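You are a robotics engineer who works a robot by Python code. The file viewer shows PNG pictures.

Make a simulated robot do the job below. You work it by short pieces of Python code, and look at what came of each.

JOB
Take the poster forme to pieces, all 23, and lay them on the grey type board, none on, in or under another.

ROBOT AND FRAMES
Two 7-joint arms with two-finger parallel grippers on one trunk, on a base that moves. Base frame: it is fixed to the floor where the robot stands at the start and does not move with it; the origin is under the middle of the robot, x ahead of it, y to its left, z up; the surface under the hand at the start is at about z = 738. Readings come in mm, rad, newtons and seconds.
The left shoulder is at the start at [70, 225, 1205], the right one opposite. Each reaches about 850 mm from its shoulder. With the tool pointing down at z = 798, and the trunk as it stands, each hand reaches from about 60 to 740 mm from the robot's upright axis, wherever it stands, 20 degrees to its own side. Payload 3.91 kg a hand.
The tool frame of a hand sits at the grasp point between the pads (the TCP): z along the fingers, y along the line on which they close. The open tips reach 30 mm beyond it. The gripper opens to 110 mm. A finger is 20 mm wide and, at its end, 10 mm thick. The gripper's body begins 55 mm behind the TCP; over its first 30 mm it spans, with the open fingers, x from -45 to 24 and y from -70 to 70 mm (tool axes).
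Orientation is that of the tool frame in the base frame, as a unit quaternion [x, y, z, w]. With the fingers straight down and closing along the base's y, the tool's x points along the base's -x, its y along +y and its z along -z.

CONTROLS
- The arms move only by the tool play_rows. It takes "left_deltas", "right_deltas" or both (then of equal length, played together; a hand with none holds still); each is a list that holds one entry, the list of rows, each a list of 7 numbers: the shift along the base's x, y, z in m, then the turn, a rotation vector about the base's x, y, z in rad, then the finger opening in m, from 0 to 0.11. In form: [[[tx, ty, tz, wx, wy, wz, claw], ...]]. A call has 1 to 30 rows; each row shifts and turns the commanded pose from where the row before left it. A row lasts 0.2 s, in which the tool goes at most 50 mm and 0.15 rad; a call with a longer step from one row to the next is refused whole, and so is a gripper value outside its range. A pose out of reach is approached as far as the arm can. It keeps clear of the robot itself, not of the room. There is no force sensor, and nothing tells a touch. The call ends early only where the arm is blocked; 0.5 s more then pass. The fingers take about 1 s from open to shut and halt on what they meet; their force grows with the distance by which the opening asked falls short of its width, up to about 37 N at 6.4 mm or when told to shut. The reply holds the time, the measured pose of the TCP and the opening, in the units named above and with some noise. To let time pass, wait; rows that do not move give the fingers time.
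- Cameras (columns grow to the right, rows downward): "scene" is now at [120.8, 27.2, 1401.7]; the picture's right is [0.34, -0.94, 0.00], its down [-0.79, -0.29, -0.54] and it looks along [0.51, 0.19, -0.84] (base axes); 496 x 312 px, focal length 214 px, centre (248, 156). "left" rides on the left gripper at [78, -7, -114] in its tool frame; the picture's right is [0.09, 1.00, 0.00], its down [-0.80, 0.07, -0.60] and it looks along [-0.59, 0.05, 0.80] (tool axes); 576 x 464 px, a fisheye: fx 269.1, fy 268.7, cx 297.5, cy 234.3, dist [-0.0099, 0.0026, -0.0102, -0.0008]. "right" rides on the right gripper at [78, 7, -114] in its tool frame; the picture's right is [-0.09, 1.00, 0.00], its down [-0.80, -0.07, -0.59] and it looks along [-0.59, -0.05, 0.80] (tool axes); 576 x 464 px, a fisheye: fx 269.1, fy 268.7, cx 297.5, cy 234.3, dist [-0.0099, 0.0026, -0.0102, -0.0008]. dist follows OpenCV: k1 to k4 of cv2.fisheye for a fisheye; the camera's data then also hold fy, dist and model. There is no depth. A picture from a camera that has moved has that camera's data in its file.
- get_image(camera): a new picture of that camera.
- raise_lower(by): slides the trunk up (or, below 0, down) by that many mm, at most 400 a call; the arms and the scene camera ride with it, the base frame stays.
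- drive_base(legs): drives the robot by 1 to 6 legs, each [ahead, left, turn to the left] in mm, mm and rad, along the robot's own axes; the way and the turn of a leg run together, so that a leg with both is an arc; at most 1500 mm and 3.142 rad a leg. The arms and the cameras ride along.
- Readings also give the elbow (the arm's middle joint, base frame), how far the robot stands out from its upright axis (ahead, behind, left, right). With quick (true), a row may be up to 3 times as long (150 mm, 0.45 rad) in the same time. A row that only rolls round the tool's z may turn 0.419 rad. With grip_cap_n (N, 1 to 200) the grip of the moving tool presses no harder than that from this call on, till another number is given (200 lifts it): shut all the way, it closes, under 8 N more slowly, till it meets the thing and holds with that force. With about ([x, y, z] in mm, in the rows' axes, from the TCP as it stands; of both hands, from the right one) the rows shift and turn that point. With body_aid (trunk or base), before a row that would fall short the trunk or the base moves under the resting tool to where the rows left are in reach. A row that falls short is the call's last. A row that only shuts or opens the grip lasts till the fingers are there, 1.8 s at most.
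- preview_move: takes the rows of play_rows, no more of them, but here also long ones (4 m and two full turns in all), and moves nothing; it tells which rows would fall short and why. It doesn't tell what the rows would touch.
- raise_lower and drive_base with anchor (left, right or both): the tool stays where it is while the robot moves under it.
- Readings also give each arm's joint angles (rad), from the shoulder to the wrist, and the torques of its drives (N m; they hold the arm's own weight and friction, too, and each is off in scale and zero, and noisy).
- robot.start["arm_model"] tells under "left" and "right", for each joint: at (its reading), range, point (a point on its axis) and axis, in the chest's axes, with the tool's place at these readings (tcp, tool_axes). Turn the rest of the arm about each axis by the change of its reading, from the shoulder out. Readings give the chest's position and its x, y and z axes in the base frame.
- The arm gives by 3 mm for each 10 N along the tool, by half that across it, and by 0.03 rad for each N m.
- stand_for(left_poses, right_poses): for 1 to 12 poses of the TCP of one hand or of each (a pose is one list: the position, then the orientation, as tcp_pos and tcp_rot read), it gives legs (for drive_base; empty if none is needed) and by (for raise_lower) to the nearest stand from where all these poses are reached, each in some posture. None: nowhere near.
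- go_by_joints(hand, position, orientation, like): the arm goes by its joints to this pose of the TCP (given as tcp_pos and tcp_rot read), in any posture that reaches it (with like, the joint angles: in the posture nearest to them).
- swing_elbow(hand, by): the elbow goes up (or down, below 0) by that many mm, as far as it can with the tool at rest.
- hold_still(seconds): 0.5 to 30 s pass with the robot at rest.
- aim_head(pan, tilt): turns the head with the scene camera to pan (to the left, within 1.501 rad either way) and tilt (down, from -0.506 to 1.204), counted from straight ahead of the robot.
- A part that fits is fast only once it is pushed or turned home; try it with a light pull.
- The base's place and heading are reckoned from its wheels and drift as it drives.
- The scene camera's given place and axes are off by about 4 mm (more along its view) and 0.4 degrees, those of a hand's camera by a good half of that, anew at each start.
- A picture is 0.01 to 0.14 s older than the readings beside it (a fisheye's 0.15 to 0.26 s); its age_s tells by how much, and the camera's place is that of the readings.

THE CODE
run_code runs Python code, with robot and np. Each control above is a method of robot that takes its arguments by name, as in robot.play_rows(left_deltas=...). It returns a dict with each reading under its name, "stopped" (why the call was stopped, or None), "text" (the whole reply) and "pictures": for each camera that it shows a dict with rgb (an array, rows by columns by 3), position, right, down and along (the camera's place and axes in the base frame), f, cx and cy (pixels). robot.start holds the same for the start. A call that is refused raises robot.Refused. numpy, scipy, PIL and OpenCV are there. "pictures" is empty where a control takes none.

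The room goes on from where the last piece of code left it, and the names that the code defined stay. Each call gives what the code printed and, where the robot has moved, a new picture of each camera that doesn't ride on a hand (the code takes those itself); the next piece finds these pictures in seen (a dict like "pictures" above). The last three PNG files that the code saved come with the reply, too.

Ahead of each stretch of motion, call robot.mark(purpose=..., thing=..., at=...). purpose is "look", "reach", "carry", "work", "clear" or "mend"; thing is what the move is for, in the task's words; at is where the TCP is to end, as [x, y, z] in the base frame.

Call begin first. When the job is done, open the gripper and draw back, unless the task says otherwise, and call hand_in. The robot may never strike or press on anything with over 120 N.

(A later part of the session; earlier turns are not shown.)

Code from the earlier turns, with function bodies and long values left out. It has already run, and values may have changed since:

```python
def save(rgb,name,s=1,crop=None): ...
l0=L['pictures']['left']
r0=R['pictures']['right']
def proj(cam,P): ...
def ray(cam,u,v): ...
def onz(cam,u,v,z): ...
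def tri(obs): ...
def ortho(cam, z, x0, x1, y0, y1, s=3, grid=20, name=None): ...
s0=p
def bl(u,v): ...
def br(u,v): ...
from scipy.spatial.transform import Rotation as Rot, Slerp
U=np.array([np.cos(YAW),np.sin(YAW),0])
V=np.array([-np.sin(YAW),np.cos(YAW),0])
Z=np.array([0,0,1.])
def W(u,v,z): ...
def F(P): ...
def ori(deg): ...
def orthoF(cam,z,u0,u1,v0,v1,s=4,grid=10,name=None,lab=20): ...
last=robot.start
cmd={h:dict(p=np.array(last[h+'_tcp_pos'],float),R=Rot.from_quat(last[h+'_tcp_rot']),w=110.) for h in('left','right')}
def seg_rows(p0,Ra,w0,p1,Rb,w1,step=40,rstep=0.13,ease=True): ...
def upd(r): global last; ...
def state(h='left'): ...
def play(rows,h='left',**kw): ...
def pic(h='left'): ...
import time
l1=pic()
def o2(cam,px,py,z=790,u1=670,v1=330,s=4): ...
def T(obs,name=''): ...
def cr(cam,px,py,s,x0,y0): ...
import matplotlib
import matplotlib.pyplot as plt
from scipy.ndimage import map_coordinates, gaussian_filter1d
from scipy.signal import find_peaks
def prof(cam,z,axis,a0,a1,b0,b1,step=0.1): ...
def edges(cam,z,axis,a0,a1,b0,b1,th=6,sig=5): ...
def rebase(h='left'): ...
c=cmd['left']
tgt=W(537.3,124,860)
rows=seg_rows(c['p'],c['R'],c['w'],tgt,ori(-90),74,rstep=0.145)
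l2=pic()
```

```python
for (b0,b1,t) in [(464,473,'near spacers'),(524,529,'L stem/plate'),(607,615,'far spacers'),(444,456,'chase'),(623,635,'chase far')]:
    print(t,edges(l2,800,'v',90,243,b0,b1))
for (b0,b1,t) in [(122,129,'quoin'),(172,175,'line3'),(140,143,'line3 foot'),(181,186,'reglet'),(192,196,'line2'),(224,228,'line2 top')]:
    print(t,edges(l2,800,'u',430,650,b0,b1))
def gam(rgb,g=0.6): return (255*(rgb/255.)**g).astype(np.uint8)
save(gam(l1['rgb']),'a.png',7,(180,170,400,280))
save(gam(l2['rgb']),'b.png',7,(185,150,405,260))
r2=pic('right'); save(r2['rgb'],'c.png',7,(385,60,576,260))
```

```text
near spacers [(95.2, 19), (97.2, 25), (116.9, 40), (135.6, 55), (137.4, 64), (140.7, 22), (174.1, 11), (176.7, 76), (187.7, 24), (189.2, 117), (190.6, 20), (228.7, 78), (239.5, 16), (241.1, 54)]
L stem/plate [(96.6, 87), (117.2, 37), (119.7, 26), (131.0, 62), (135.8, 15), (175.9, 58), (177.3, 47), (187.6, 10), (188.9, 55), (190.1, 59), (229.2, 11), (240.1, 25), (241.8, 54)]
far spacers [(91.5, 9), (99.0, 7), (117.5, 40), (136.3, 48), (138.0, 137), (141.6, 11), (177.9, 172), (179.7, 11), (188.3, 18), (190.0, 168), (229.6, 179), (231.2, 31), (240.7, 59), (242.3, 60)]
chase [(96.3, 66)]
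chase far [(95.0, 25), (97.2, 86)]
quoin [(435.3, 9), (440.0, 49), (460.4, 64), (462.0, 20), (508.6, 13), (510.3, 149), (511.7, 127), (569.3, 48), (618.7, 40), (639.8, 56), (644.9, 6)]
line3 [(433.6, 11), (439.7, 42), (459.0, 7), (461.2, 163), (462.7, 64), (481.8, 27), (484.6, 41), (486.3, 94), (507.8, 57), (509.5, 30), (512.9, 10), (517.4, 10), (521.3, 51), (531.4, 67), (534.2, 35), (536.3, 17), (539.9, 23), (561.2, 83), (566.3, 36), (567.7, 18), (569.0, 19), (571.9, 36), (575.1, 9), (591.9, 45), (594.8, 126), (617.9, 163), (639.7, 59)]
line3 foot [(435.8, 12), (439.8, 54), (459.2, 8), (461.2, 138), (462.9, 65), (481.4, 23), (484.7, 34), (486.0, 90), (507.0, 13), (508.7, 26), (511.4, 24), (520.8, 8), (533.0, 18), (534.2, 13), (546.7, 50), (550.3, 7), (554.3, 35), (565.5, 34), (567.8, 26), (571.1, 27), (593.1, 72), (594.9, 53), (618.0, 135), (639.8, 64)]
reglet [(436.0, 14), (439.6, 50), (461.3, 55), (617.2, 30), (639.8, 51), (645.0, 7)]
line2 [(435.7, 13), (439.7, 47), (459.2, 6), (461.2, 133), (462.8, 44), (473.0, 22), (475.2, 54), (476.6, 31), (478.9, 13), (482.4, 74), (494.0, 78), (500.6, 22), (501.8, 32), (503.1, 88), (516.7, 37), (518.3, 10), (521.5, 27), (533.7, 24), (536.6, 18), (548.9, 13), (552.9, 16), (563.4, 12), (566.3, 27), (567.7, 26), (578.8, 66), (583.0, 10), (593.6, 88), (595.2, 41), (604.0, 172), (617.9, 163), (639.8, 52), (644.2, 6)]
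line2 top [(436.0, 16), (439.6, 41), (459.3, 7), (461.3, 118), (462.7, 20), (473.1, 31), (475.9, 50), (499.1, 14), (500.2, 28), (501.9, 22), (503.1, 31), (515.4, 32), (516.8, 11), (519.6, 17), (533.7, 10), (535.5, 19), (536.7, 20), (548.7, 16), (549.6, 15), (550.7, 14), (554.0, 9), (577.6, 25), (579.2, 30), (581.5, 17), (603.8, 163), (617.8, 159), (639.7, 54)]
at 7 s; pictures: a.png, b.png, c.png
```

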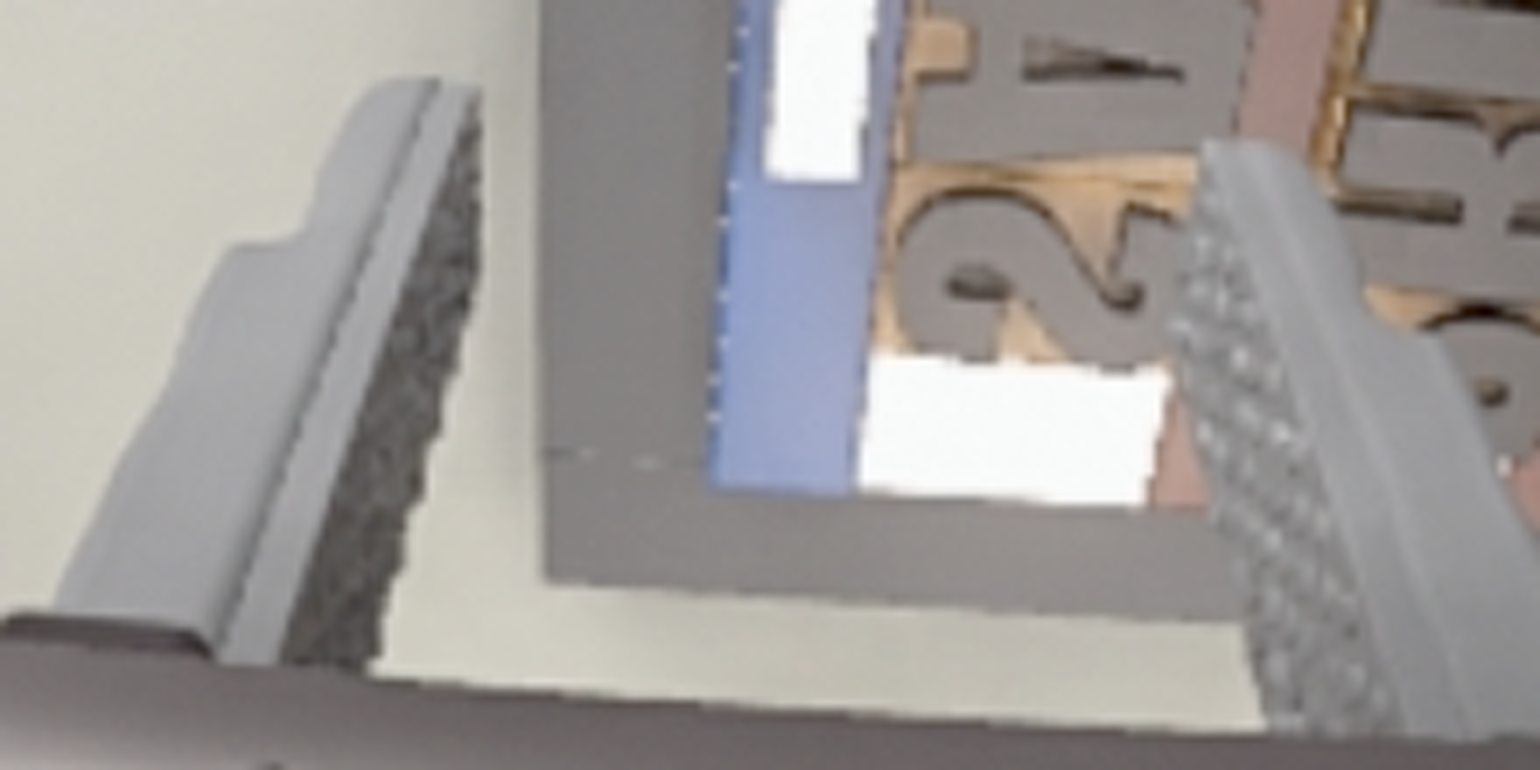

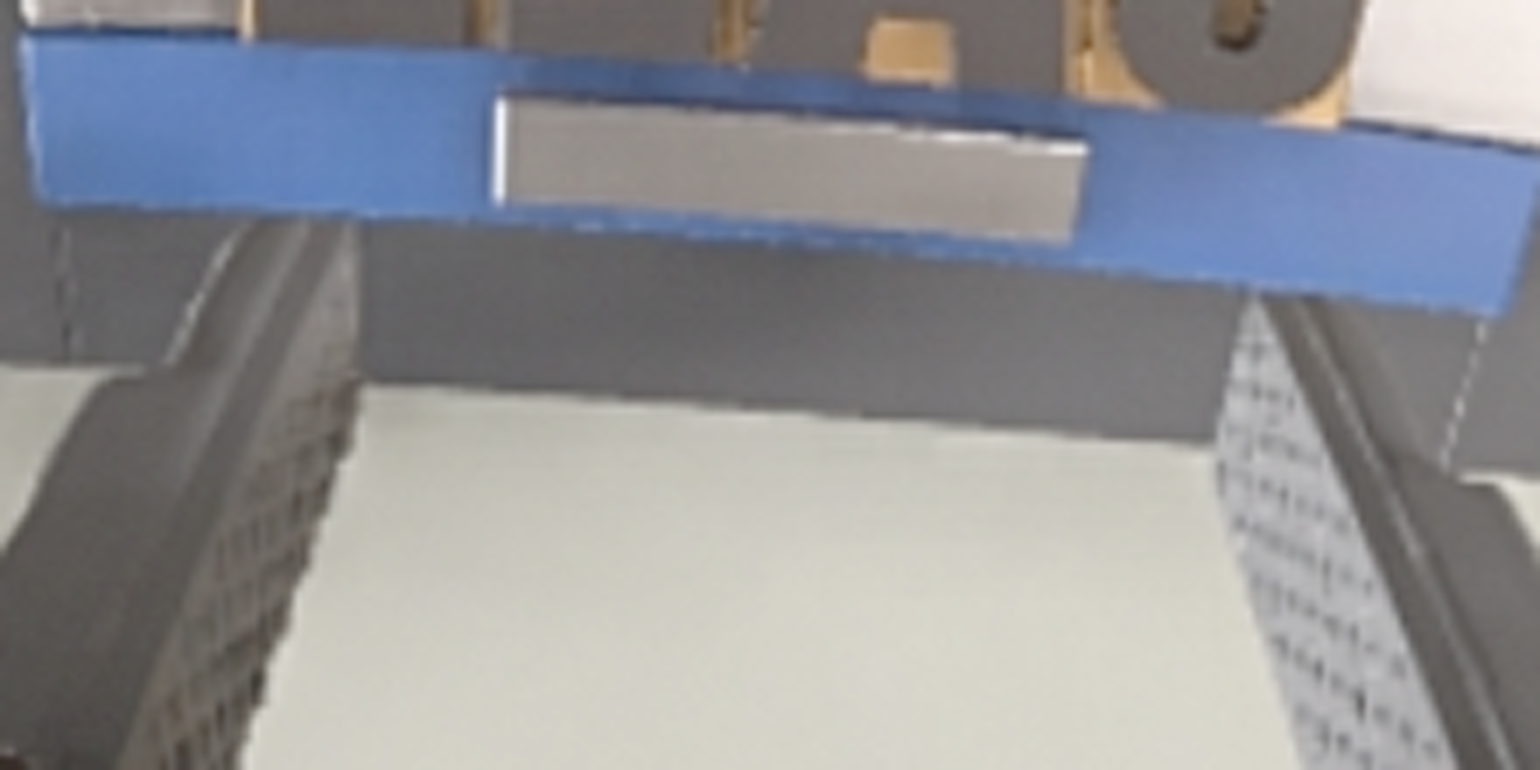

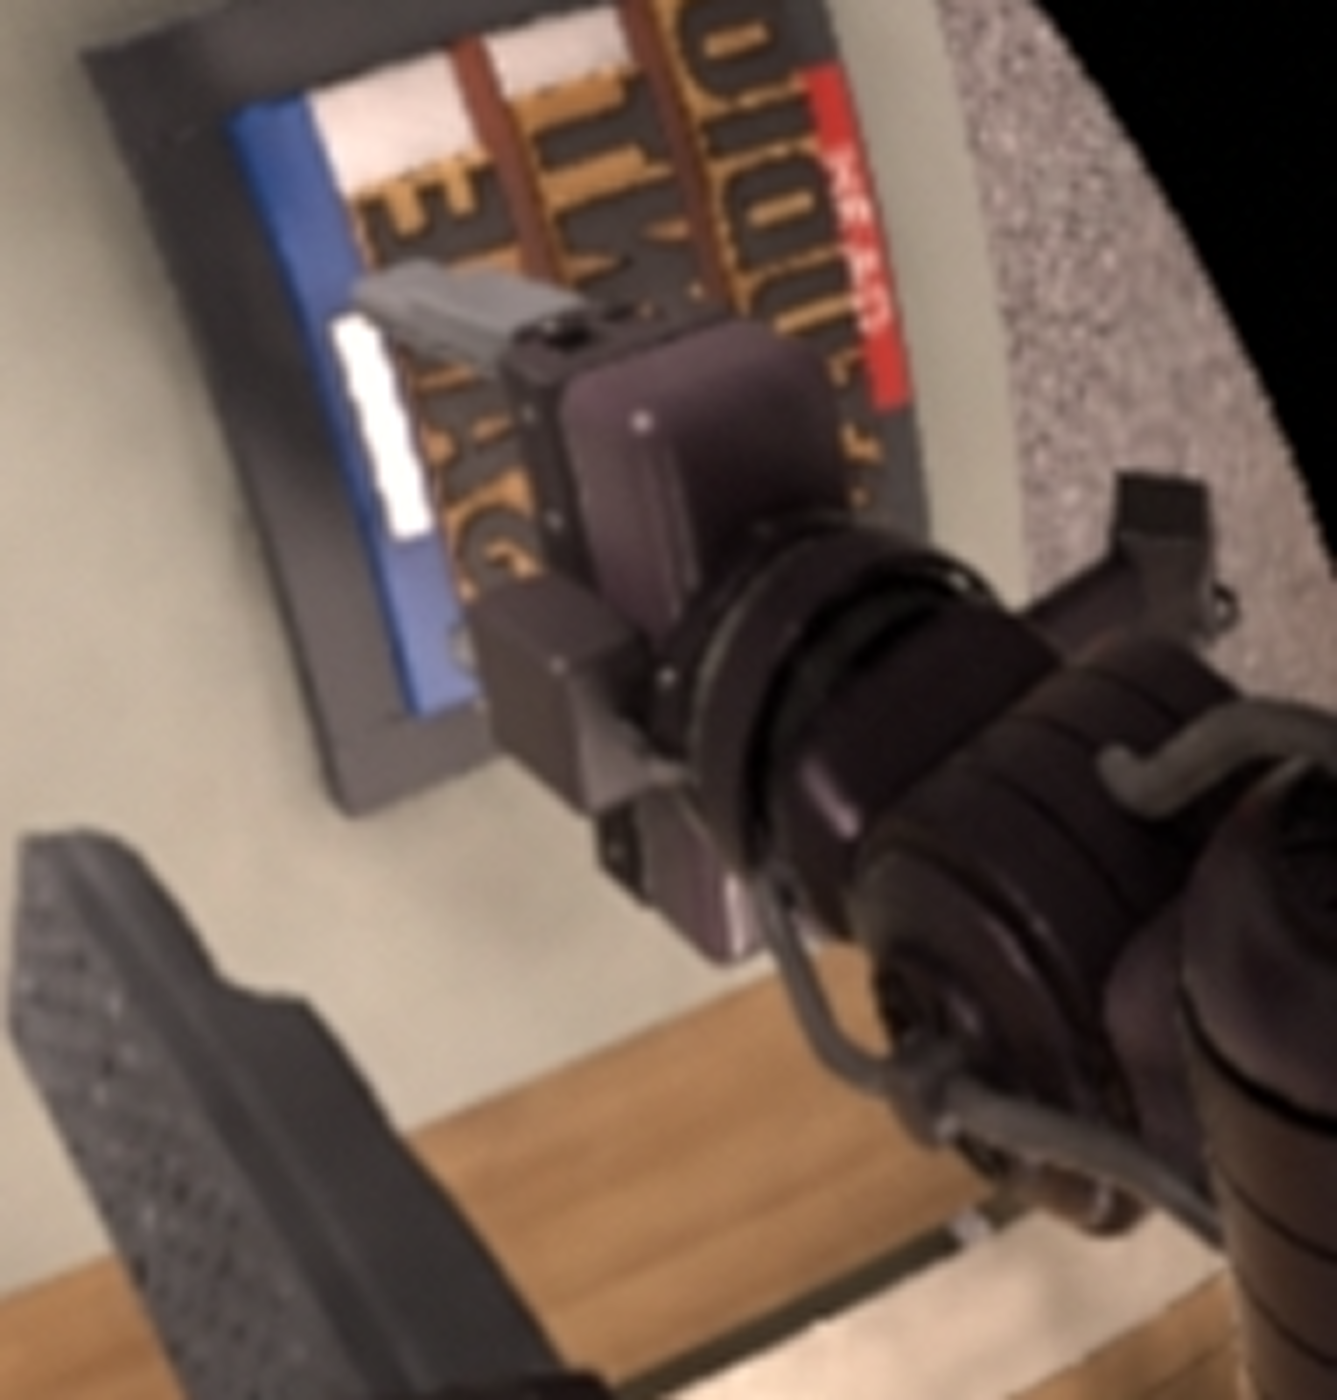

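```python
from scipy.optimize import least_squares
# nominal camera in tool frame from l2 and the reading
Rt=Rot.from_quat(last['left_tcp_rot']).as_matrix(); pt=np.array(last['left_tcp_pos'])
CT=dict(l2); 
for k in('right','down','along'): CT[k]=Rt.T@l2[k]
CT['position']=Rt.T@(l2['position']-pt)
print({k:np.round(CT[k],4) for k in('position','right','down','along')})
tips=[(cr(CT,478,88,7,180,170),(10,-30.15,30)),(cr(CT,481,270,7,180,170),(-10,-30.15,30)),(cr(CT,1203,141,7,180,170),(10,30.15,30)),(cr(CT,1168,325,7,180,170),(-10,30.15,30))]
for o,P in tips: print(onz(*o,30).round(1),P)
def adj(cam,x):
    # x: rotation (3) and shift (3) in the camera's own axes
    M=np.stack([cam['right'],cam['down'],cam['along']],1)
    Uu,_,Vt=np.linalg.svd(M); M=Uu@Vt
    M2=M@Rot.from_rotvec(x[:3]).as_matrix(); c=dict(cam)
    c['right'],c['down'],c['along']=M2.T; c['position']=cam['position']+M@x[3:6]
    return c
views={'l0':(l0,790),'l1':(l1,790),'l2':(l2,800)}
E=[] # view, axis, value, other coordinate, name, level
def e(vw,ax,val,oth,name,lev): E.append((vw,ax,val,oth,name,lev))
for oth,a,b in[(444,91.8,312.6),(466,91.8,312.6),(528,92.0,312.9),(615,91.7,313.3)]: e('l1','v',a,oth,'cR','c'); e('l1','v',b,oth,'cL','c')
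for oth,a,b in[(444,91.7,311.0),(466,91.6,311.0),(528,91.9,311.5),(615,91.5,311.5)]: e('l0','v',a,oth,'cR','c'); e('l0','v',b,oth,'cL','c')
for oth,a in[(450,96.3),(526,96.6),(629,97.2)]: e('l2','v',a,oth,'cR','c')
for oth,a,b in[(103,432.9,645.7),(127,432.9,645.3),(159,433,645.8)]: e('l1','u',a,oth,'cN','c'); e('l1','u',b,oth,'cF','c')
for oth,b in[(103,646),(127,645.8),(159,645.5),(185,645.5)]: e('l0','u',b,oth,'cF','c')
for oth,a,b in[(125,440,639.8),(173,439.7,639.7),(226,439.6,639.7)]: e('l2','u',a,oth,'cN','c'); e('l2','u',b,oth,'cF','c')
for vw,oth,a,b,c_ in[('l1',466,179.5,192.7,234.9),('l1',615,180.3,193.5,235.9),('l0',466,177.3,189.5,231.5),('l0',615,178,189.8,232.2),('l2',468,176.7,189.2,228.7),('l2',611,177.9,190.0,229.6)]:
    s_='n' if oth<500 else 'f'
    e(vw,'v',a,oth,'s3L'+s_,'s'); e(vw,'v',b,oth,'s2R'+s_,'s'); e(vw,'v',c_,oth,'s2L'+s_,'s')
e('l1','u',457.2,159,'sN','s'); e('l1','u',623.5,159,'sF','s'); e('l0','u',623.6,159,'sF','s'); e('l2','u',461.2,159,'sN','s'); e('l2','u',618.0,159,'sF','s')
for vw,oth,a in[('l1',466,116.8),('l1',528,116.5),('l1',615,117.8),('l0',466,113.9),('l0',615,114.8),('l2',468,116.9),('l2',526,117.2),('l2',611,117.5)]: e(vw,'v',a,oth,'bR','b')
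for vw,oth,a in[('l1',466,137.8),('l1',615,138),('l2',468,135.6),('l2',611,136.3)]: e(vw,'v',a,oth,'bL','b')
e('l1','u',457.1,127,'bN','b'); e('l1','u',624.5,127,'bF','b'); e('l0','u',624.5,127,'bF','b'); e('l2','u',460.4,125,'bN','b'); e('l2','u',618.7,125,'bF','b')
e('l1','v',121.7,528,'pR','p'); e('l0','v',116.6,528,'pR','p'); e('l2','v',119.7,526,'pR','p'); e('l1','v',133.2,528,'pL','p'); e('l2','v',130.5,526,'pL','p')
e('l1','u',574.2,127,'pF','p'); e('l0','u',574,127,'pF','p'); e('l2','u',569.3,125,'pF','p'); e('l2','u',510.3,125,'pN','p')
e('l1','v',181.8,528,'LL','t'); e('l0','v',175.5,528,'LL','t'); e('l2','v',175.9,526,'LL','t')
e('l1','v',196.9,528,'NR','t'); e('l0','v',190.6,528,'NR','t'); e('l2','v',190.1,526,'NR','t')
e('l1','v',239.4,528,'NL','t'); e('l0','v',230.1,528,'NL','t'); e('l2','v',229.2,526,'NL','t')
names=sorted({x[4] for x in E}); levs=['c','s','b','p','t']
PX=[]
for vw,ax,val,oth,name,lev in E:
    cam,z=views[vw]; PX.append(proj(cam,W(oth,val,z) if ax=='v' else W(val,oth,z)))
def res(x,show=False):
    mount=x[:6]; dyaw=x[6]; zs=dict(zip(levs,x[7:12])); vals=dict(zip(names,x[12:12+len(names)])); pv=x[12+len(names):].reshape(3,6)
    cams={k:adj(views[k][0],mount+pv[i]) for i,k in enumerate(views)}
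    out=[]
    for (vw,ax,val,oth,name,lev),uv in zip(E,PX):
        q=F(onz(cams[vw],uv[0],uv[1],zs[lev])); a=q[0]-538; b=q[1]-200
        m=(538+a+dyaw*b) if ax=='u' else (200+b-dyaw*a)
        out.append((m-vals[name])/(0.5 if vw=='l0' else 0.25))
    ct=adj(CT,mount)
    for o,P in tips:
        q=onz(ct,o[1],o[2],30); out+= [(q[0]-P[0])/0.7,(q[1]-P[1])/0.5]
    out+=list(mount[:3]/0.004)+list(mount[3:]/2.5)+list((pv[:,:3]/0.001).ravel())+list((pv[:,3:]/0.3).ravel())
    return np.array(out)
x0=np.r_[np.zeros(7),791,795,799,803,803,[np.mean([x[2] for x in E if x[4]==n]) for n in names],np.zeros(18)]
sol=least_squares(res,x0,loss='soft_l1',x_scale=np.r_[[.001]*3,[1]*3,.001,[1]*(5+len(names)),([.001]*3+[1]*3)*3])
x=sol.x; cov=np.linalg.inv(sol.jac.T@sol.jac); sd=np.sqrt(np.diag(cov))
print('mount',np.degrees(x[:3]).round(2),x[3:6].round(2),sd[3:6].round(1),'dyaw',np.degrees(x[6]).round(2))
print(dict(zip(levs,x[7:12].round(1))),sd[7:12].round(1)); print({n:float(v) for n,v in zip(names,x[12:].round(1))}); print(res(x).round(1))
MOUNT=x[:6].copy()
```

```text
{'position': array([  77.4882,   -6.1926, -114.4245]), 'right': array([0.0897, 0.9959, 0.0016]), 'down': array([-0.8014,  0.0731, -0.5935]), 'along': array([-0.5913,  0.052 ,  0.8047])}
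[  7.2 -29.8  30. ] (10, -30.15, 30)
[-11.  -29.6  30. ] (-10, -30.15, 30)
[ 7.9 32.7 30. ] (10, 30.15, 30)
[-11.2  33.1  30. ] (-10, 30.15, 30)
mount [ 0.01 -0.11 -0.04] [-1.04 -2.25  2.72] [0.4 0.6 1.2] dyaw 0.2
{'c': np.float64(786.9), 's': np.float64(791.4), 'b': np.float64(793.6), 'p': np.float64(797.4), 't': np.float64(799.1)} [1.3 1.3 1.3 1.3 1.4]
{'LL': 176.4, 'NL': 229.6, 'NR': 190.5, 'bF': 618.6, 'bL': 135.1, 'bN': 457.0, 'bR': 115.6, 'cF': 644.4, 'cL': 309.9, 'cN': 432.6, 'cR': 90.5, 'pF': 567.7, 'pL': 130.8, 'pN': 508.6, 'pR': 119.9, 's2Lf': 230.6, 's2Ln': 230.3, 's2Rf': 189.5, 's2Rn': 189.3, 's3Lf': 176.9, 's3Ln': 176.5, 'sF': 619.2, 'sN': 457.1}
[ 0.1  0.2 -0.2 -0.1 -0.4  0.  -2.9  0.2  0.4 -0.1  0.1 -0.3  0.3  0.2
 -1.1 -0.4  0.2  0.4  1.5 -0.2  0.4  0.2 -1.   1.2  1.2 -0.  -0.3 -0.7
 -0.6 -0.3 -0.4 -0.6 -0.   0.   0.9  0.   0.1  0.3 -0.9  0.2  0.6  1.1
 -0.4  0.6  0.6 -1.2  0.3 -0.4  0.  -0.6  0.4  0.2 -0.8 -0.1 -0.4  0.8
  0.1  0.1 -0.5 -2.6  1.1 -0.9 -0.1  0.1  0.5  0.5  2.3  0.8 -1.6 -0.9
 -0.4 -1.2  1.   0.4  0.4 -0.  -2.1  0.6 -0.1  0.1  0.4  0.2 -0.5  0.
 -0.5  0.4  0.3 -0.4  1.4 -0.1  2.6 -0.1 -1.7 -1.4 -1.   1.8 -0.6 -0.5
  0.4  1.5  1.3  0.  -0.5 -0.2 -0.4 -0.9  1.1  0.3  0.5 -0.   0.3 -0.6
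 -0.5 -0.6 -0.   0.4  0.2 -0.2 -0.  -0.3 -0.7  1.4  0.1  0.8 -2.5]
at 7 s; pictures: none, as the robot has not moved
```

```python
r=robot.get_image(camera='left'); print(r.keys())
ps=[]
for i in range(8):
    q=pic(); ps.append(np.r_[F(q['position']),q['along'],q['right']])
ps=np.array(ps); print(ps.round(4)); print(ps.mean(0),ps.std(0))
```

```text
dict_keys(['stopped', 'text', 'taken', 'pictures'])
[[ 5.338517e+02  2.015997e+02  9.734000e+02  2.775000e-01 -5.297000e-01
  -8.015000e-01  8.838000e-01  4.678000e-01 -3.200000e-03]
 [ 5.338517e+02  2.015997e+02  9.734000e+02  2.775000e-01 -5.297000e-01
  -8.015000e-01  8.838000e-01  4.678000e-01 -3.200000e-03]
 [ 5.338517e+02  2.015997e+02  9.734000e+02  2.775000e-01 -5.297000e-01
  -8.015000e-01  8.838000e-01  4.678000e-01 -3.200000e-03]
 [ 5.338517e+02  2.015997e+02  9.734000e+02  2.775000e-01 -5.297000e-01
  -8.015000e-01  8.838000e-01  4.678000e-01 -3.200000e-03]
 [ 5.338517e+02  2.015997e+02  9.734000e+02  2.775000e-01 -5.297000e-01
  -8.015000e-01  8.838000e-01  4.678000e-01 -3.200000e-03]
 [ 5.338517e+02  2.015997e+02  9.734000e+02  2.775000e-01 -5.297000e-01
  -8.015000e-01  8.838000e-01  4.678000e-01 -3.200000e-03]
 [ 5.338517e+02  2.015997e+02  9.734000e+02  2.775000e-01 -5.297000e-01
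  -8.015000e-01  8.838000e-01  4.678000e-01 -3.200000e-03]
 [ 5.338517e+02  2.015997e+02  9.734000e+02  2.775000e-01 -5.297000e-01
  -8.015000e-01  8.838000e-01  4.678000e-01 -3.200000e-03]]
[ 5.33851714e+02  2.01599695e+02  9.73400000e+02  2.77500000e-01
 -5.29700000e-01 -8.01500000e-01  8.83800000e-01  4.67800000e-01
 -3.20000000e-03] [1.13686838e-13 2.84217094e-14 1.13686838e-13 0.00000000e+00
 0.00000000e+00 0.00000000e+00 0.00000000e+00 0.00000000e+00
 4.33680869e-19]
at 7 s; pictures: none, as the robot has not moved
```

```python
def lin(p0,pts_,w,ns):
    rows=[]; p=p0
    for q,n in zip(pts_,ns):
        for i in range(n): rows.append(list((q-p)/n/1000)+[0,0,0,w/1000])
        p=q
    return rows
def cpic(h='left'):
    time.sleep(0.3); q=pic(h); return adj(q,MOUNT) if h=='left' else q
rebase(); c=cmd['left']
tq0=np.array(last['left_joint torques'])
rows=lin(c['p'],[W(538.1,123.5,842),W(538.1,123.5,829),W(538.1,123.5,823)],72,[1,1,2])
r=play(rows); print(state()); print(tq0, last['left_joint torques'])
l3=cpic(); save(gam(l3['rgb'],0.8),'a.png',7,(185,140,405,260))
```

```text
left uvz [537.6 122.7 823.9] rot [  0.1   0.  -90. ] w 72.3 t 8.2 q [-1.04  2.43  0.35  1.82 -0.66  0.19  1.35]
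[ 1.285e+01  3.840e+00  5.230e+00 -1.480e+00 -8.000e-02  1.000e-02
  3.000e-02] [13.97, 3.62, 5.2, -0.79, -0.11, -0.17, 0.11]
at 8 s; pictures: scene, a.png
```

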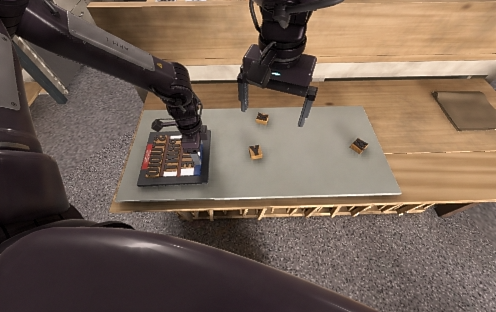

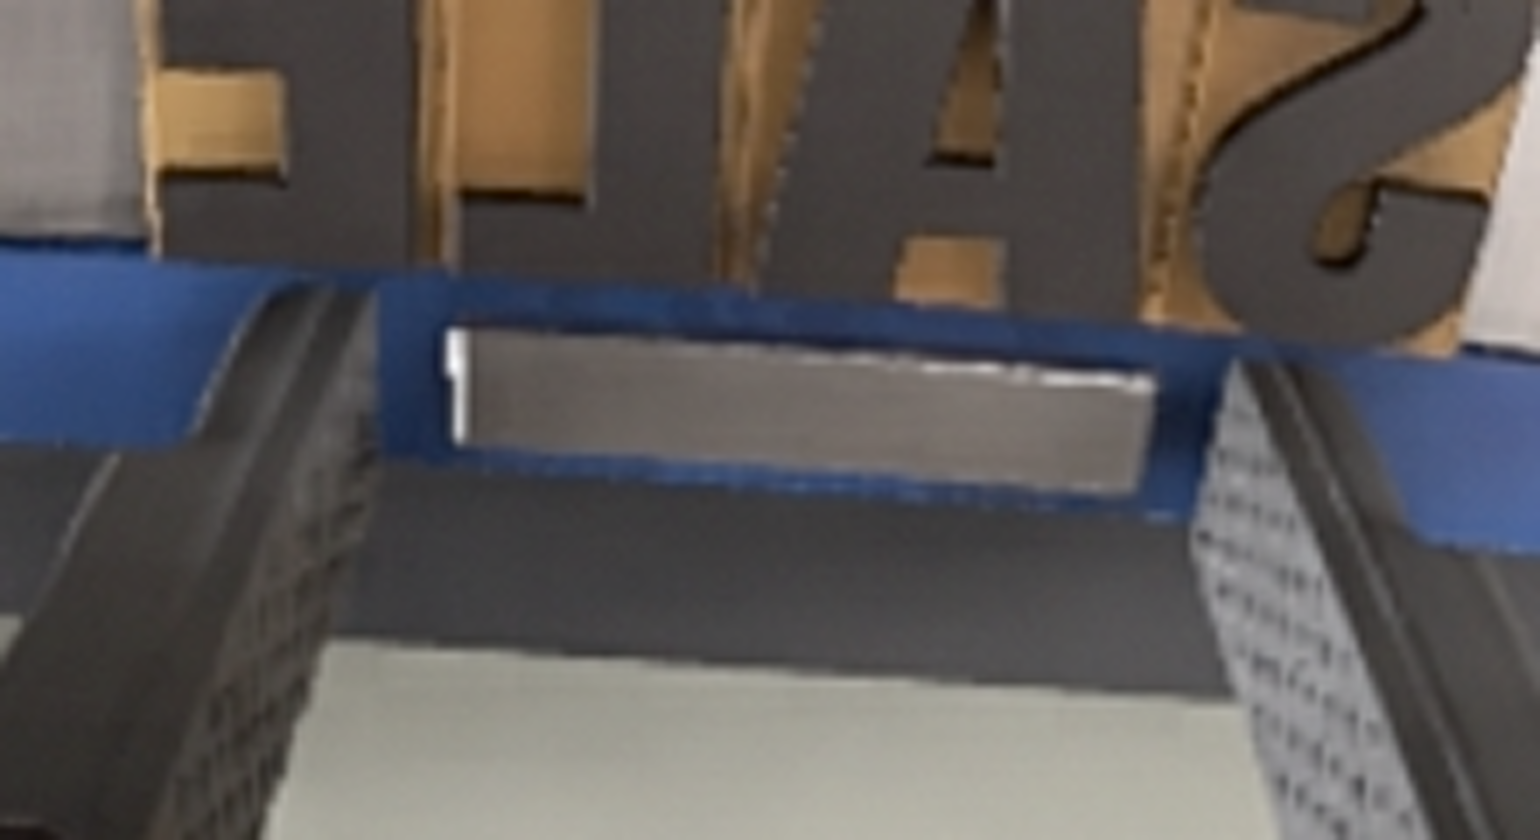

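```python
r=play([[0,0,-0.0013,0,0,0,0.072],[0,0,-0.0012,0,0,0,0.072]]); print(state()); print(F(cmd['left']['p']), last['left_joint torques'])
```

```text
left uvz [537.6 122.7 823.8] rot [  0.3  -0.1 -89.9] w 72.4 t 8.7 q [-1.04  2.43  0.35  1.82 -0.66  0.19  1.35]
[538.1 123.5 820.5] [10.81, 3.1, 4.36, 0.09, -0.05, -0.11, 0.14]
at 9 s; pictures: scene
```

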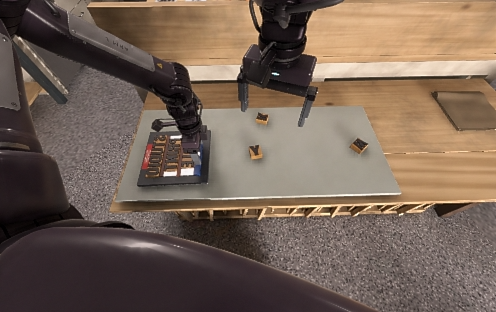

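```python
r=play([[0,0,0.0017,0,0,0,0.066],[0,0,0,0,0,0,0.048]]); print(state()); print(F(cmd['left']['p']), last['left_joint torques'])
l4=cpic(); save(gam(l4['rgb'],0.8),'a.png',7,(185,140,405,260))
```

```text
left uvz [537.6 122.9 823.9] rot [  0.1  -0.1 -90. ] w 59.3 t 9.6 q [-1.04  2.43  0.35  1.82 -0.66  0.19  1.35]
[538.1 123.5 822.2] [12.07, 3.2, 4.41, 0.01, -0.25, 0.07, 0.09]
at 10 s; pictures: scene, a.png
```

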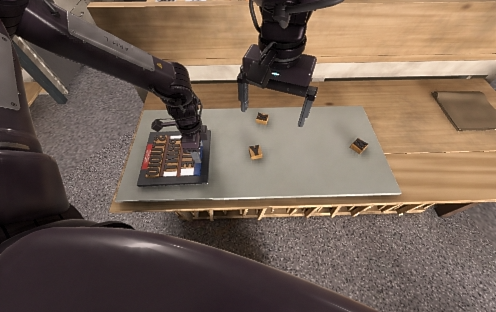

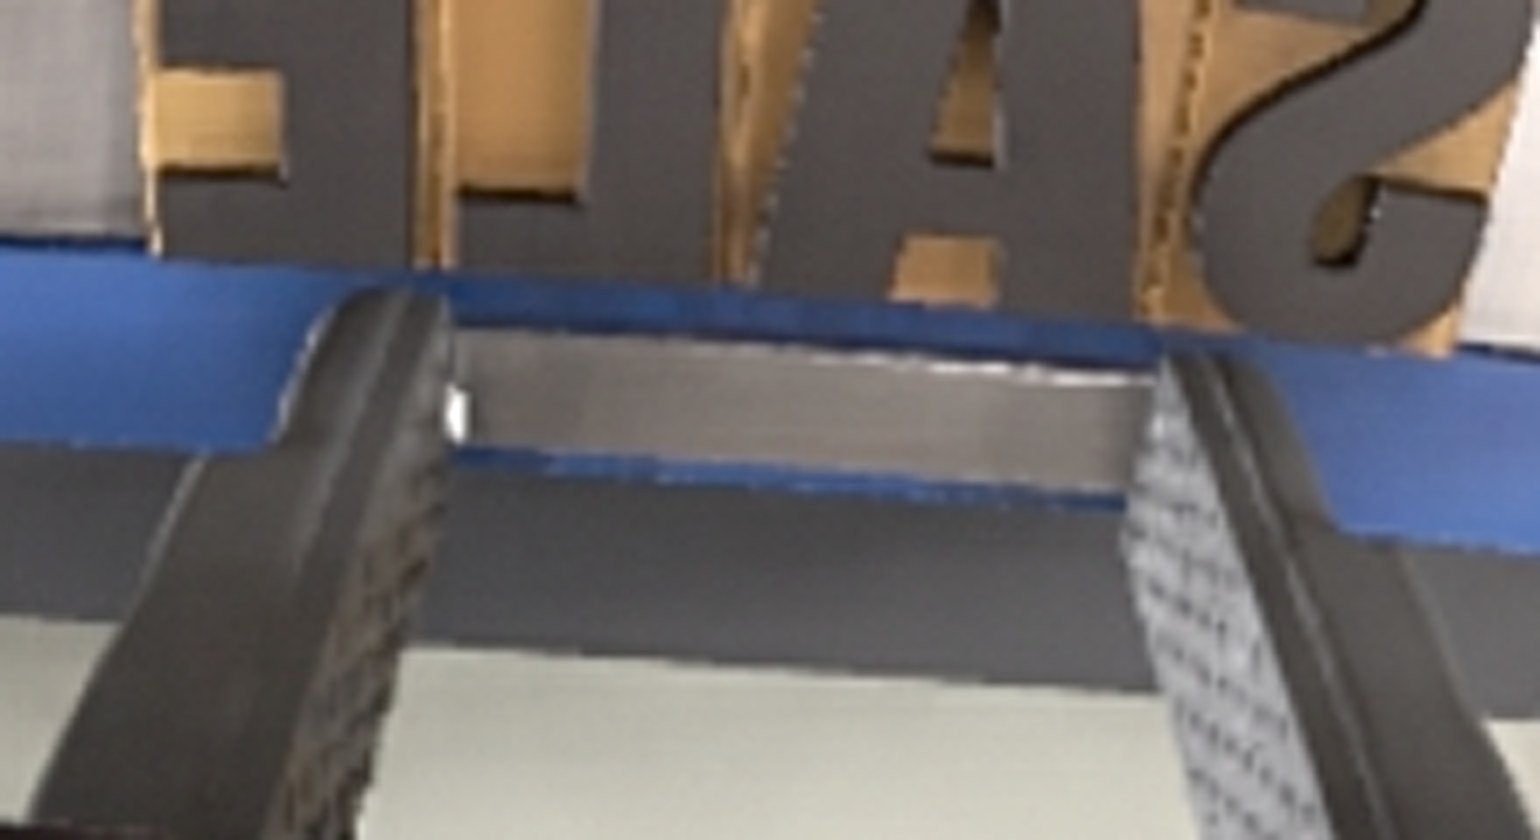

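```python
robot.mark(purpose='work',thing='quoin: pull it out of the chase',at=list(W(538,123,860)))
r=play([[0,0,d/1000,0,0,0,0.048] for d in (2,2,3,3,3)]); print(state()); print(F(cmd['left']['p']), last['left_joint torques'])
l5=cpic(); save(gam(l5['rgb'],0.8),'a.png',4,(130,0,470,280))
```

```text
left uvz [537.4 122.3 836.1] rot [  0.   -0.1 -90. ] w 59.3 t 11.1 q [-1.    2.42  0.34  1.84 -0.68  0.21  1.35]
[538.1 123.5 835.2] [13.44, 3.72, 5.58, -1.5, -0.05, -0.11, 0.06]
at 11 s; pictures: scene, a.png
```

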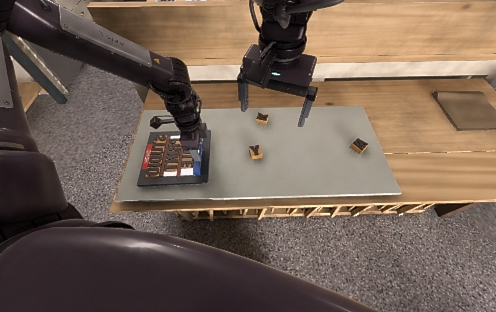

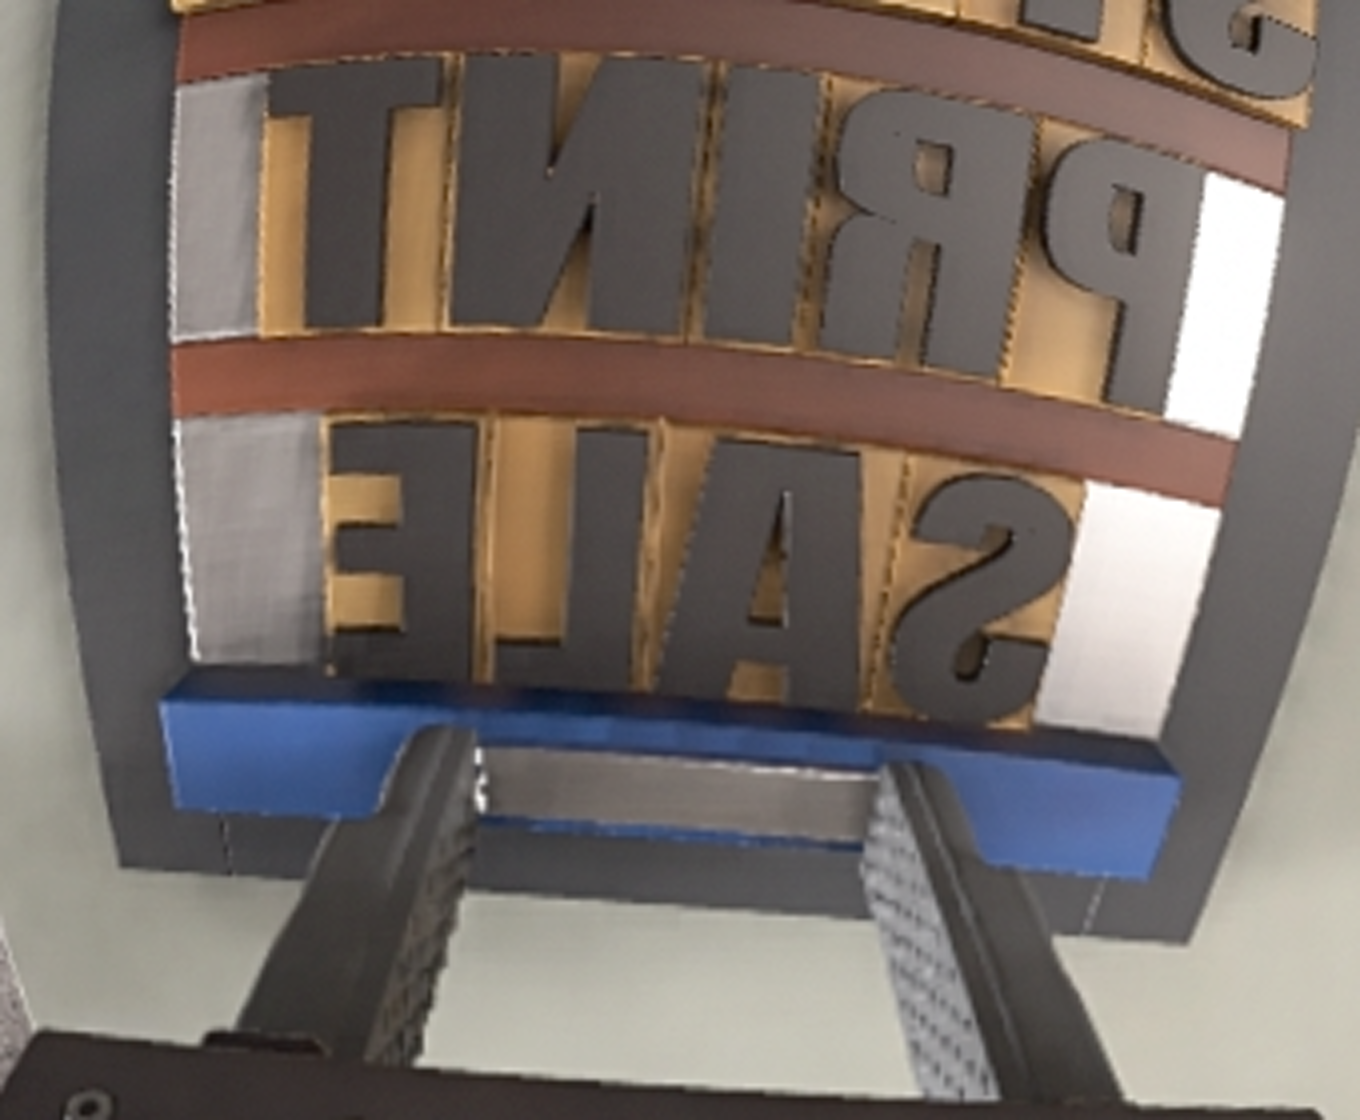

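```python
im=orthoF(s0,771,360,800,-540,400,s=1.55,grid=20,lab=100,name='a.png')
for n,cam,a,b,s_,x0,y0,z in [('Y',adj(l1,MOUNT),372,148,8,75,115,771),('Y',adj(l1,MOUNT),462,435,8,75,115,771),('Y',adj(l1,MOUNT),90,268,8,75,115,791),('Y',adj(l1,MOUNT),178,550,8,75,115,794),('X',adj(l1,MOUNT),475,1150,8,75,115,771),('X',adj(l1,MOUNT),283,1068,8,75,115,771),('X',adj(l1,MOUNT),237,1278,8,75,115,794)]:
    print(n,F(onz(*cr(cam,a,b,s_,x0,y0),z)).round(1))
A0,A1=adj(l0,MOUNT),adj(l1,MOUNT)
T([cr(A1,777,345,8,440,30),cr(A0,578,260,8,300,20)],'board corner')
orthoF(adj(l0,MOUNT),771,360,800,-200,400,s=2,grid=20,lab=100,name='b.png');
```

```text
Y [519.1 -53.1 771. ]
Y [559.4 -46.  771. ]
Y [525.2 -89.5 791. ]
Y [564.3 -81.9 794. ]
X [687.3 -81.  771. ]
X [ 673.8 -118.4  771. ]
X [ 703.2 -128.4  794. ]
board corner [389.7 372.6 771. ] [(0.0, 0.1), (-0.0, -0.0)]
at 11 s; pictures: a.png, b.png
```

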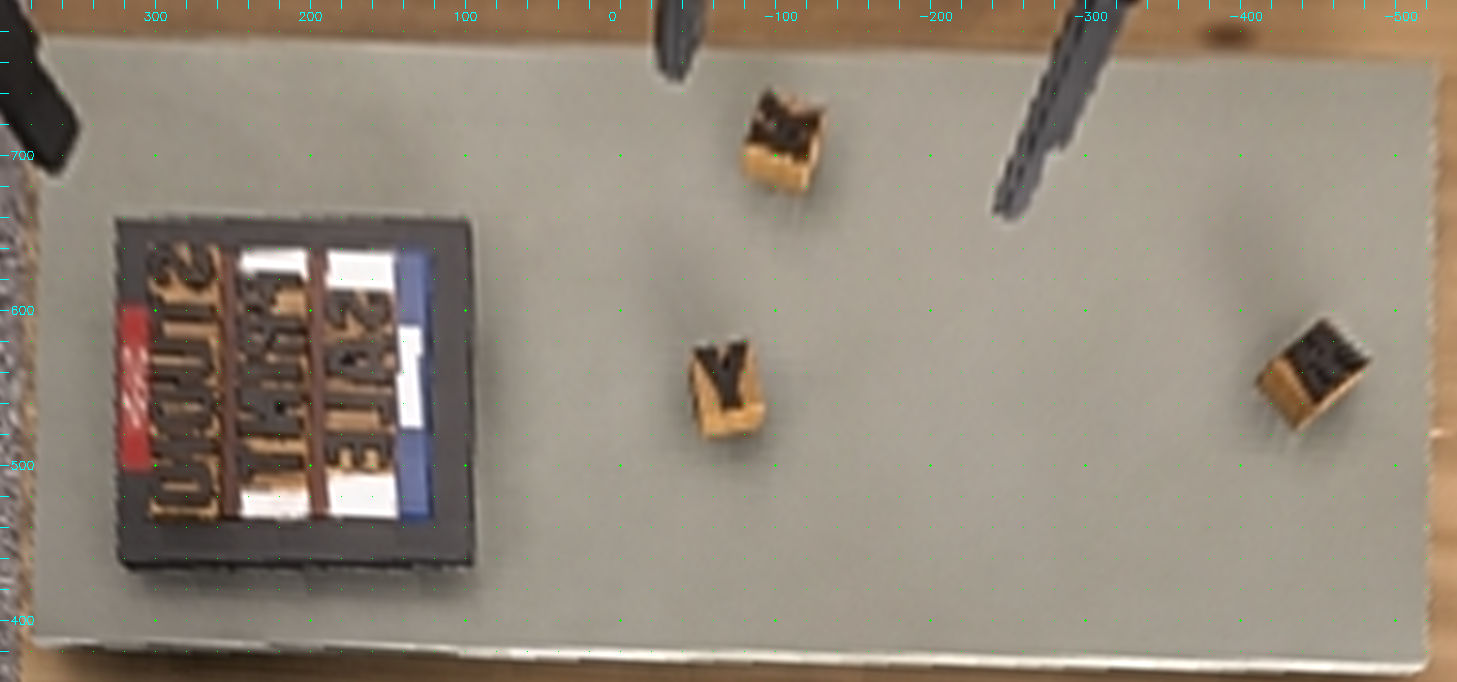

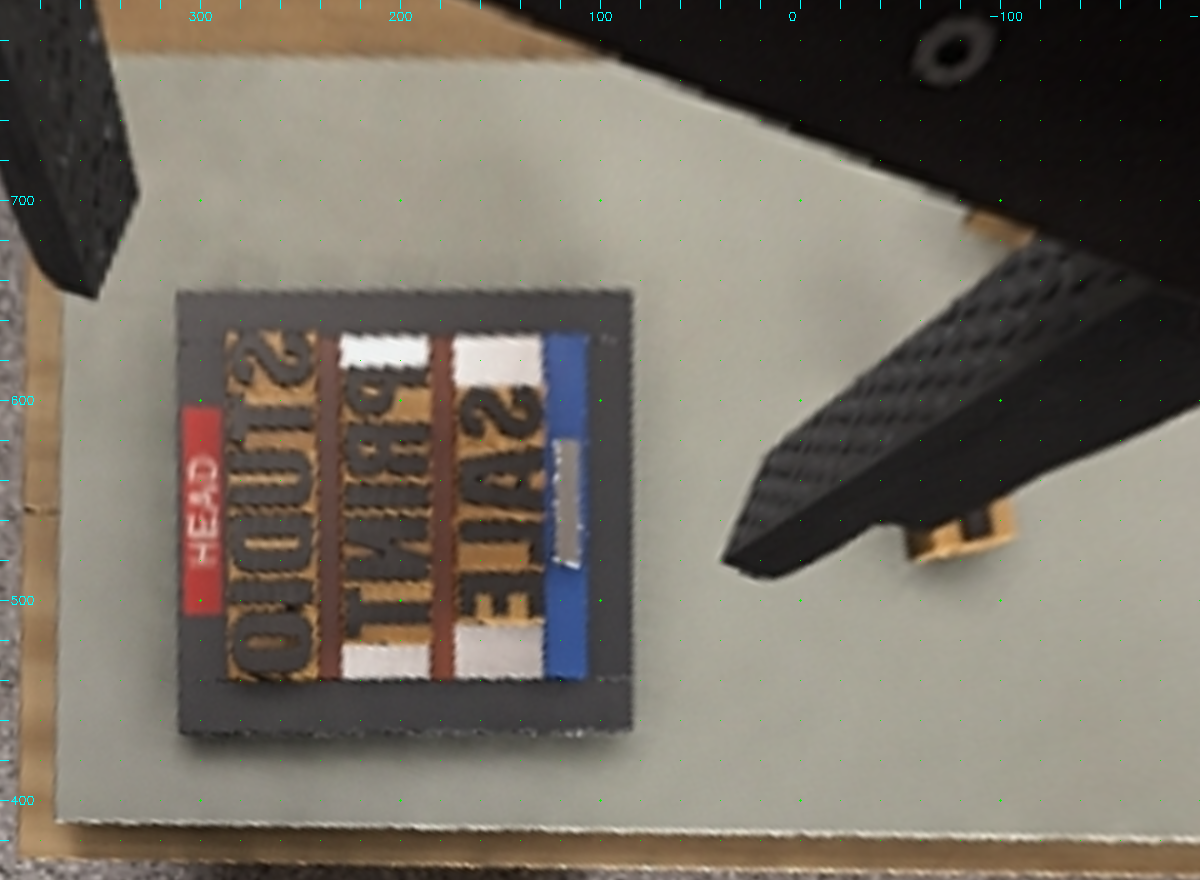

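```python
T([cr(s0,372,201,3,0,0),cr(r0,1131,477,2,0,0)],'shelf corner')
T([cr(s0,449,262,3,0,0),cr(r0,1059,455,2,0,0)],'table back corner')
save(r0['rgb'],'a.png',6,(440,170,576,400)); save(s0['rgb'],'b.png',6,(60,0,240,120))
```

```text
shelf corner [932.4 450.5 865.3] [(-0.0, -0.4), (-0.1, -0.6)]
table back corner [973.6 406.3 731.1] [(-0.1, -1.0), (-0.5, -1.3)]
at 11 s; pictures: a.png, b.png
```

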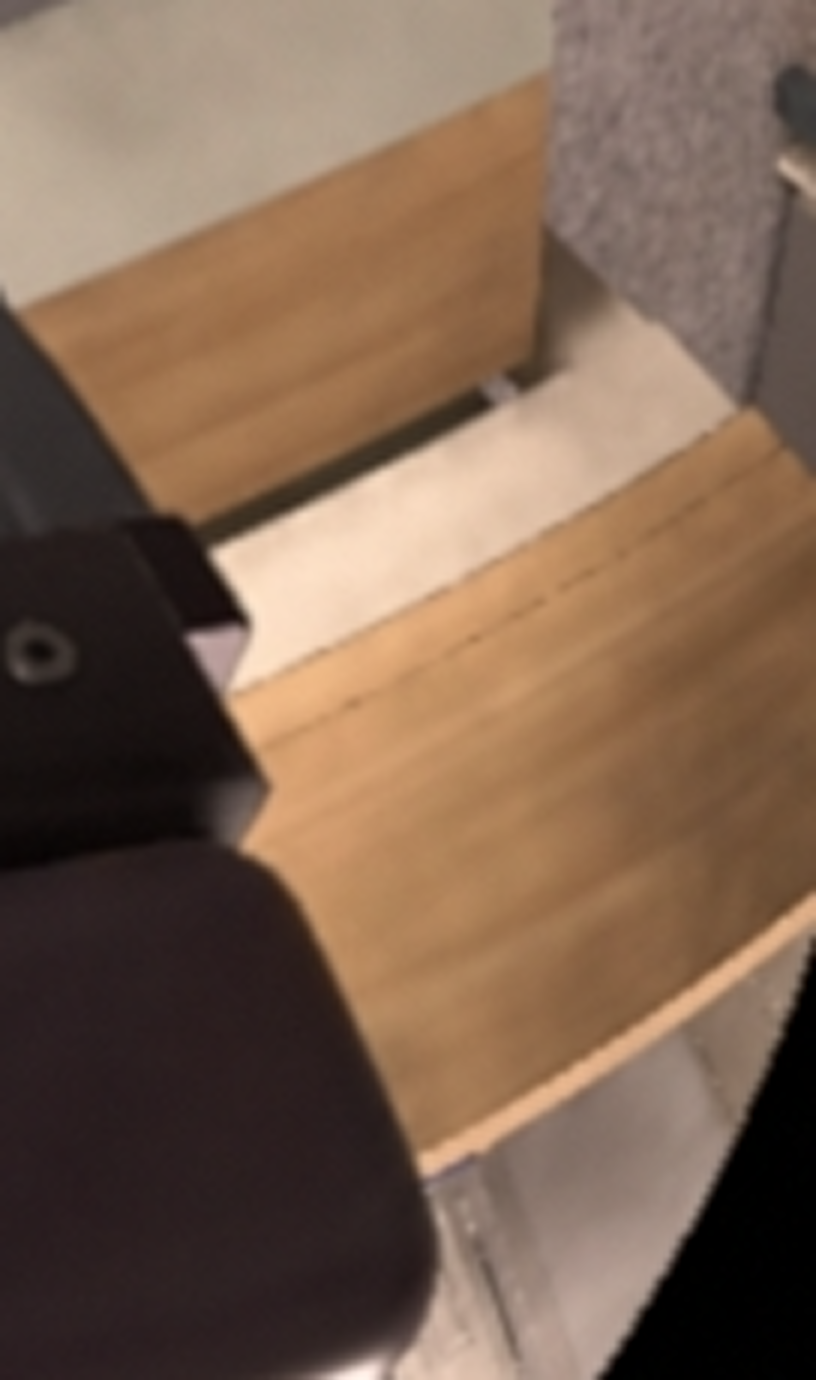

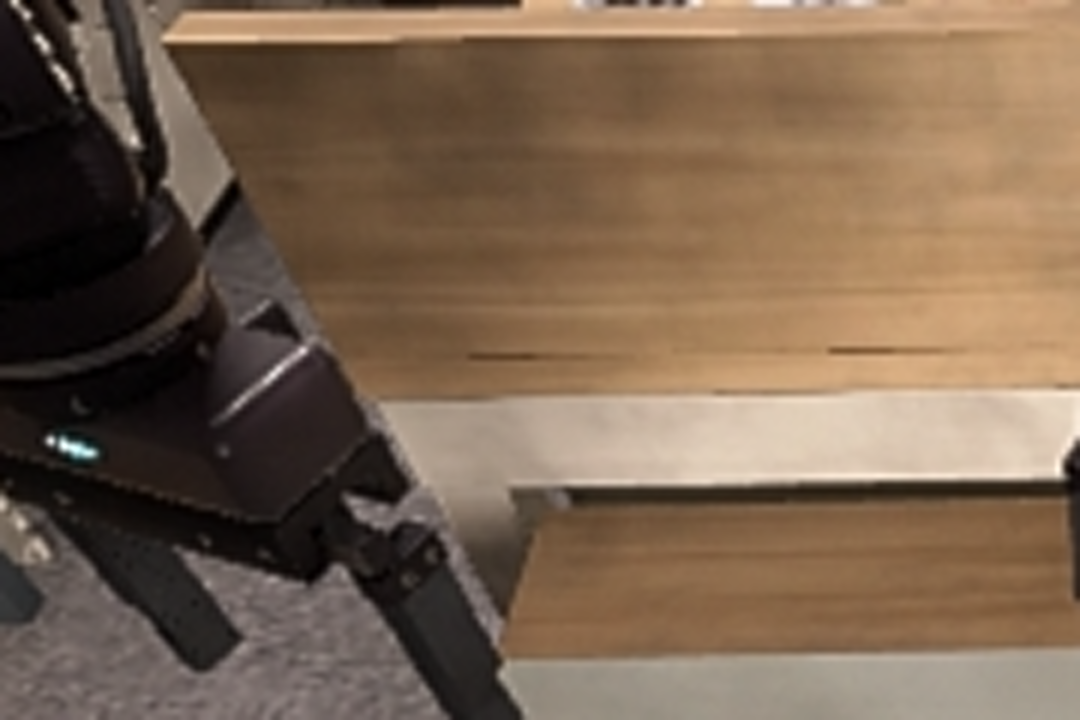

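```python
def arc_rows(p1,R1,w1=None,top=None,up=20,down=20,h='left',vmax=42,acc=12,v0=5,v1=3,wspan=(0.15,0.7),p0=None,Ra=None,w0=None,rmax=0.145):
    """up from the present pose, over in a rounded arch, down to p1; the turn and the opening happen in the arch"""
    c=cmd[h]; p0=c['p'] if p0 is None else p0; Ra=c['R'] if Ra is None else Ra; w0=c['w'] if w0 is None else w0
    if w1 is None: w1=w0
    a=p0+Z*up; b=p1+Z*down
    if top is None: top=max(a[2],b[2])+12
    d=b-a; d[2]=0; D=np.linalg.norm(d); e=d/(D+1e-9); rr=min(D/2,35)
    a1=np.r_[a[:2],top]; b1=np.r_[b[:2],top]
    t=np.linspace(0,1,60)[:,None]
    bez=lambda A,B,C:(1-t)**2*A+2*t*(1-t)*B+t**2*C
    parts=[p0+(a-p0)*t,bez(a,a1,a1+e*rr),a1+e*rr+(b1-e*rr-a1-e*rr)*t,bez(b1-e*rr,b1,b),b+(p1-b)*t]
    P=np.vstack(parts); s=np.r_[0,np.cumsum(np.linalg.norm(np.diff(P,axis=0),axis=1)+1e-9)]
    L=s[-1]; sa=s[59]; sb=s[240]
    ss=np.linspace(0,L,800); P=np.stack([np.interp(ss,s,P[:,k]) for k in range(3)],1)
    f=np.clip((ss-sa)/(sb-sa+1e-9),0,1); g=0.6*f+0.4*(3*f**2-2*f**3)
    rv=(R1*Ra.inv()).as_rotvec(); ang=np.linalg.norm(rv)
    v=np.minimum(vmax,np.minimum(np.sqrt(v0**2+2*acc*ss),np.sqrt(v1**2+2*acc*0.6*(L-ss))))
    dt=np.maximum(np.diff(ss)/(0.5*(v[1:]+v[:-1])),np.diff(g)*ang/rmax)
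    tt=np.r_[0,np.cumsum(dt)]; n=int(np.ceil(tt[-1])); tk=np.linspace(0,tt[-1],n+1)
    Pk=np.stack([np.interp(tk,tt,P[:,k]) for k in range(3)],1); gk=np.interp(tk,tt,g); fk=np.interp(tk,tt,f)
    wk=w0+(w1-w0)*np.clip((fk-wspan[0])/(wspan[1]-wspan[0]),0,1)
    return [list((Pk[i+1]-Pk[i])/1000)+list(rv*(gk[i+1]-gk[i]))+[wk[i+1]/1000] for i in range(n)]
def show(rows,h='left'):
    p=cmd[h]['p'].copy()
    for x in rows: p=p+np.array(x[:3])*1000; print(F(p).round(1),round(np.degrees(x[5]),1),round(x[6]*1000,1))
rebase(); cmd['left']['w']=48
rowsL=arc_rows(W(538,56,830),ori(-90),top=868,up=20,down=20,vmax=25,acc=5,v0=4)
show(rowsL)
n=len(rowsL); cr_=cmd['right']
t=np.linspace(0,1,n+1); s_=3*t**2-2*t**3; dR=np.array([-30,-330,0.])
rowsR=[list(dR*(s_[i+1]-s_[i])/1000)+[0,0,0,0.11] for i in range(n)]
print(n,max(np.linalg.norm(x[:3]) for x in rowsR))
print(robot.preview_move(left_deltas=[rowsL],right_deltas=[rowsR])['text'])
```

```text
[537.4 122.3 842.3] 0.0 48.0
[537.4 122.3 853.2] 0.0 48.0
[537.5 114.3 864.9] 0.0 48.0
[537.7  94.9 867.9] 0.0 48.0
[537.8  76.6 867.2] 0.0 48.0
[537.9  62.1 862.1] 0.0 48.0
[538.   56.1 851.4] 0.0 48.0
[538.   56.  841.4] 0.0 48.0
[538.   56.  834.3] 0.0 48.0
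[538.  56. 830.] 0.0 48.0
10 0.04904140291631148
right hand would fall short: row 6, 7, 8, 9, 10 (row 6: joint 3, 7 at its end (1 is at the shoulder); short by 33.0 mm and 0.0 rad; another posture of the arm reaches the last pose; with body_aid the robot looks for a place from which the rows are in reach)
at 11 s; pictures: scene
```

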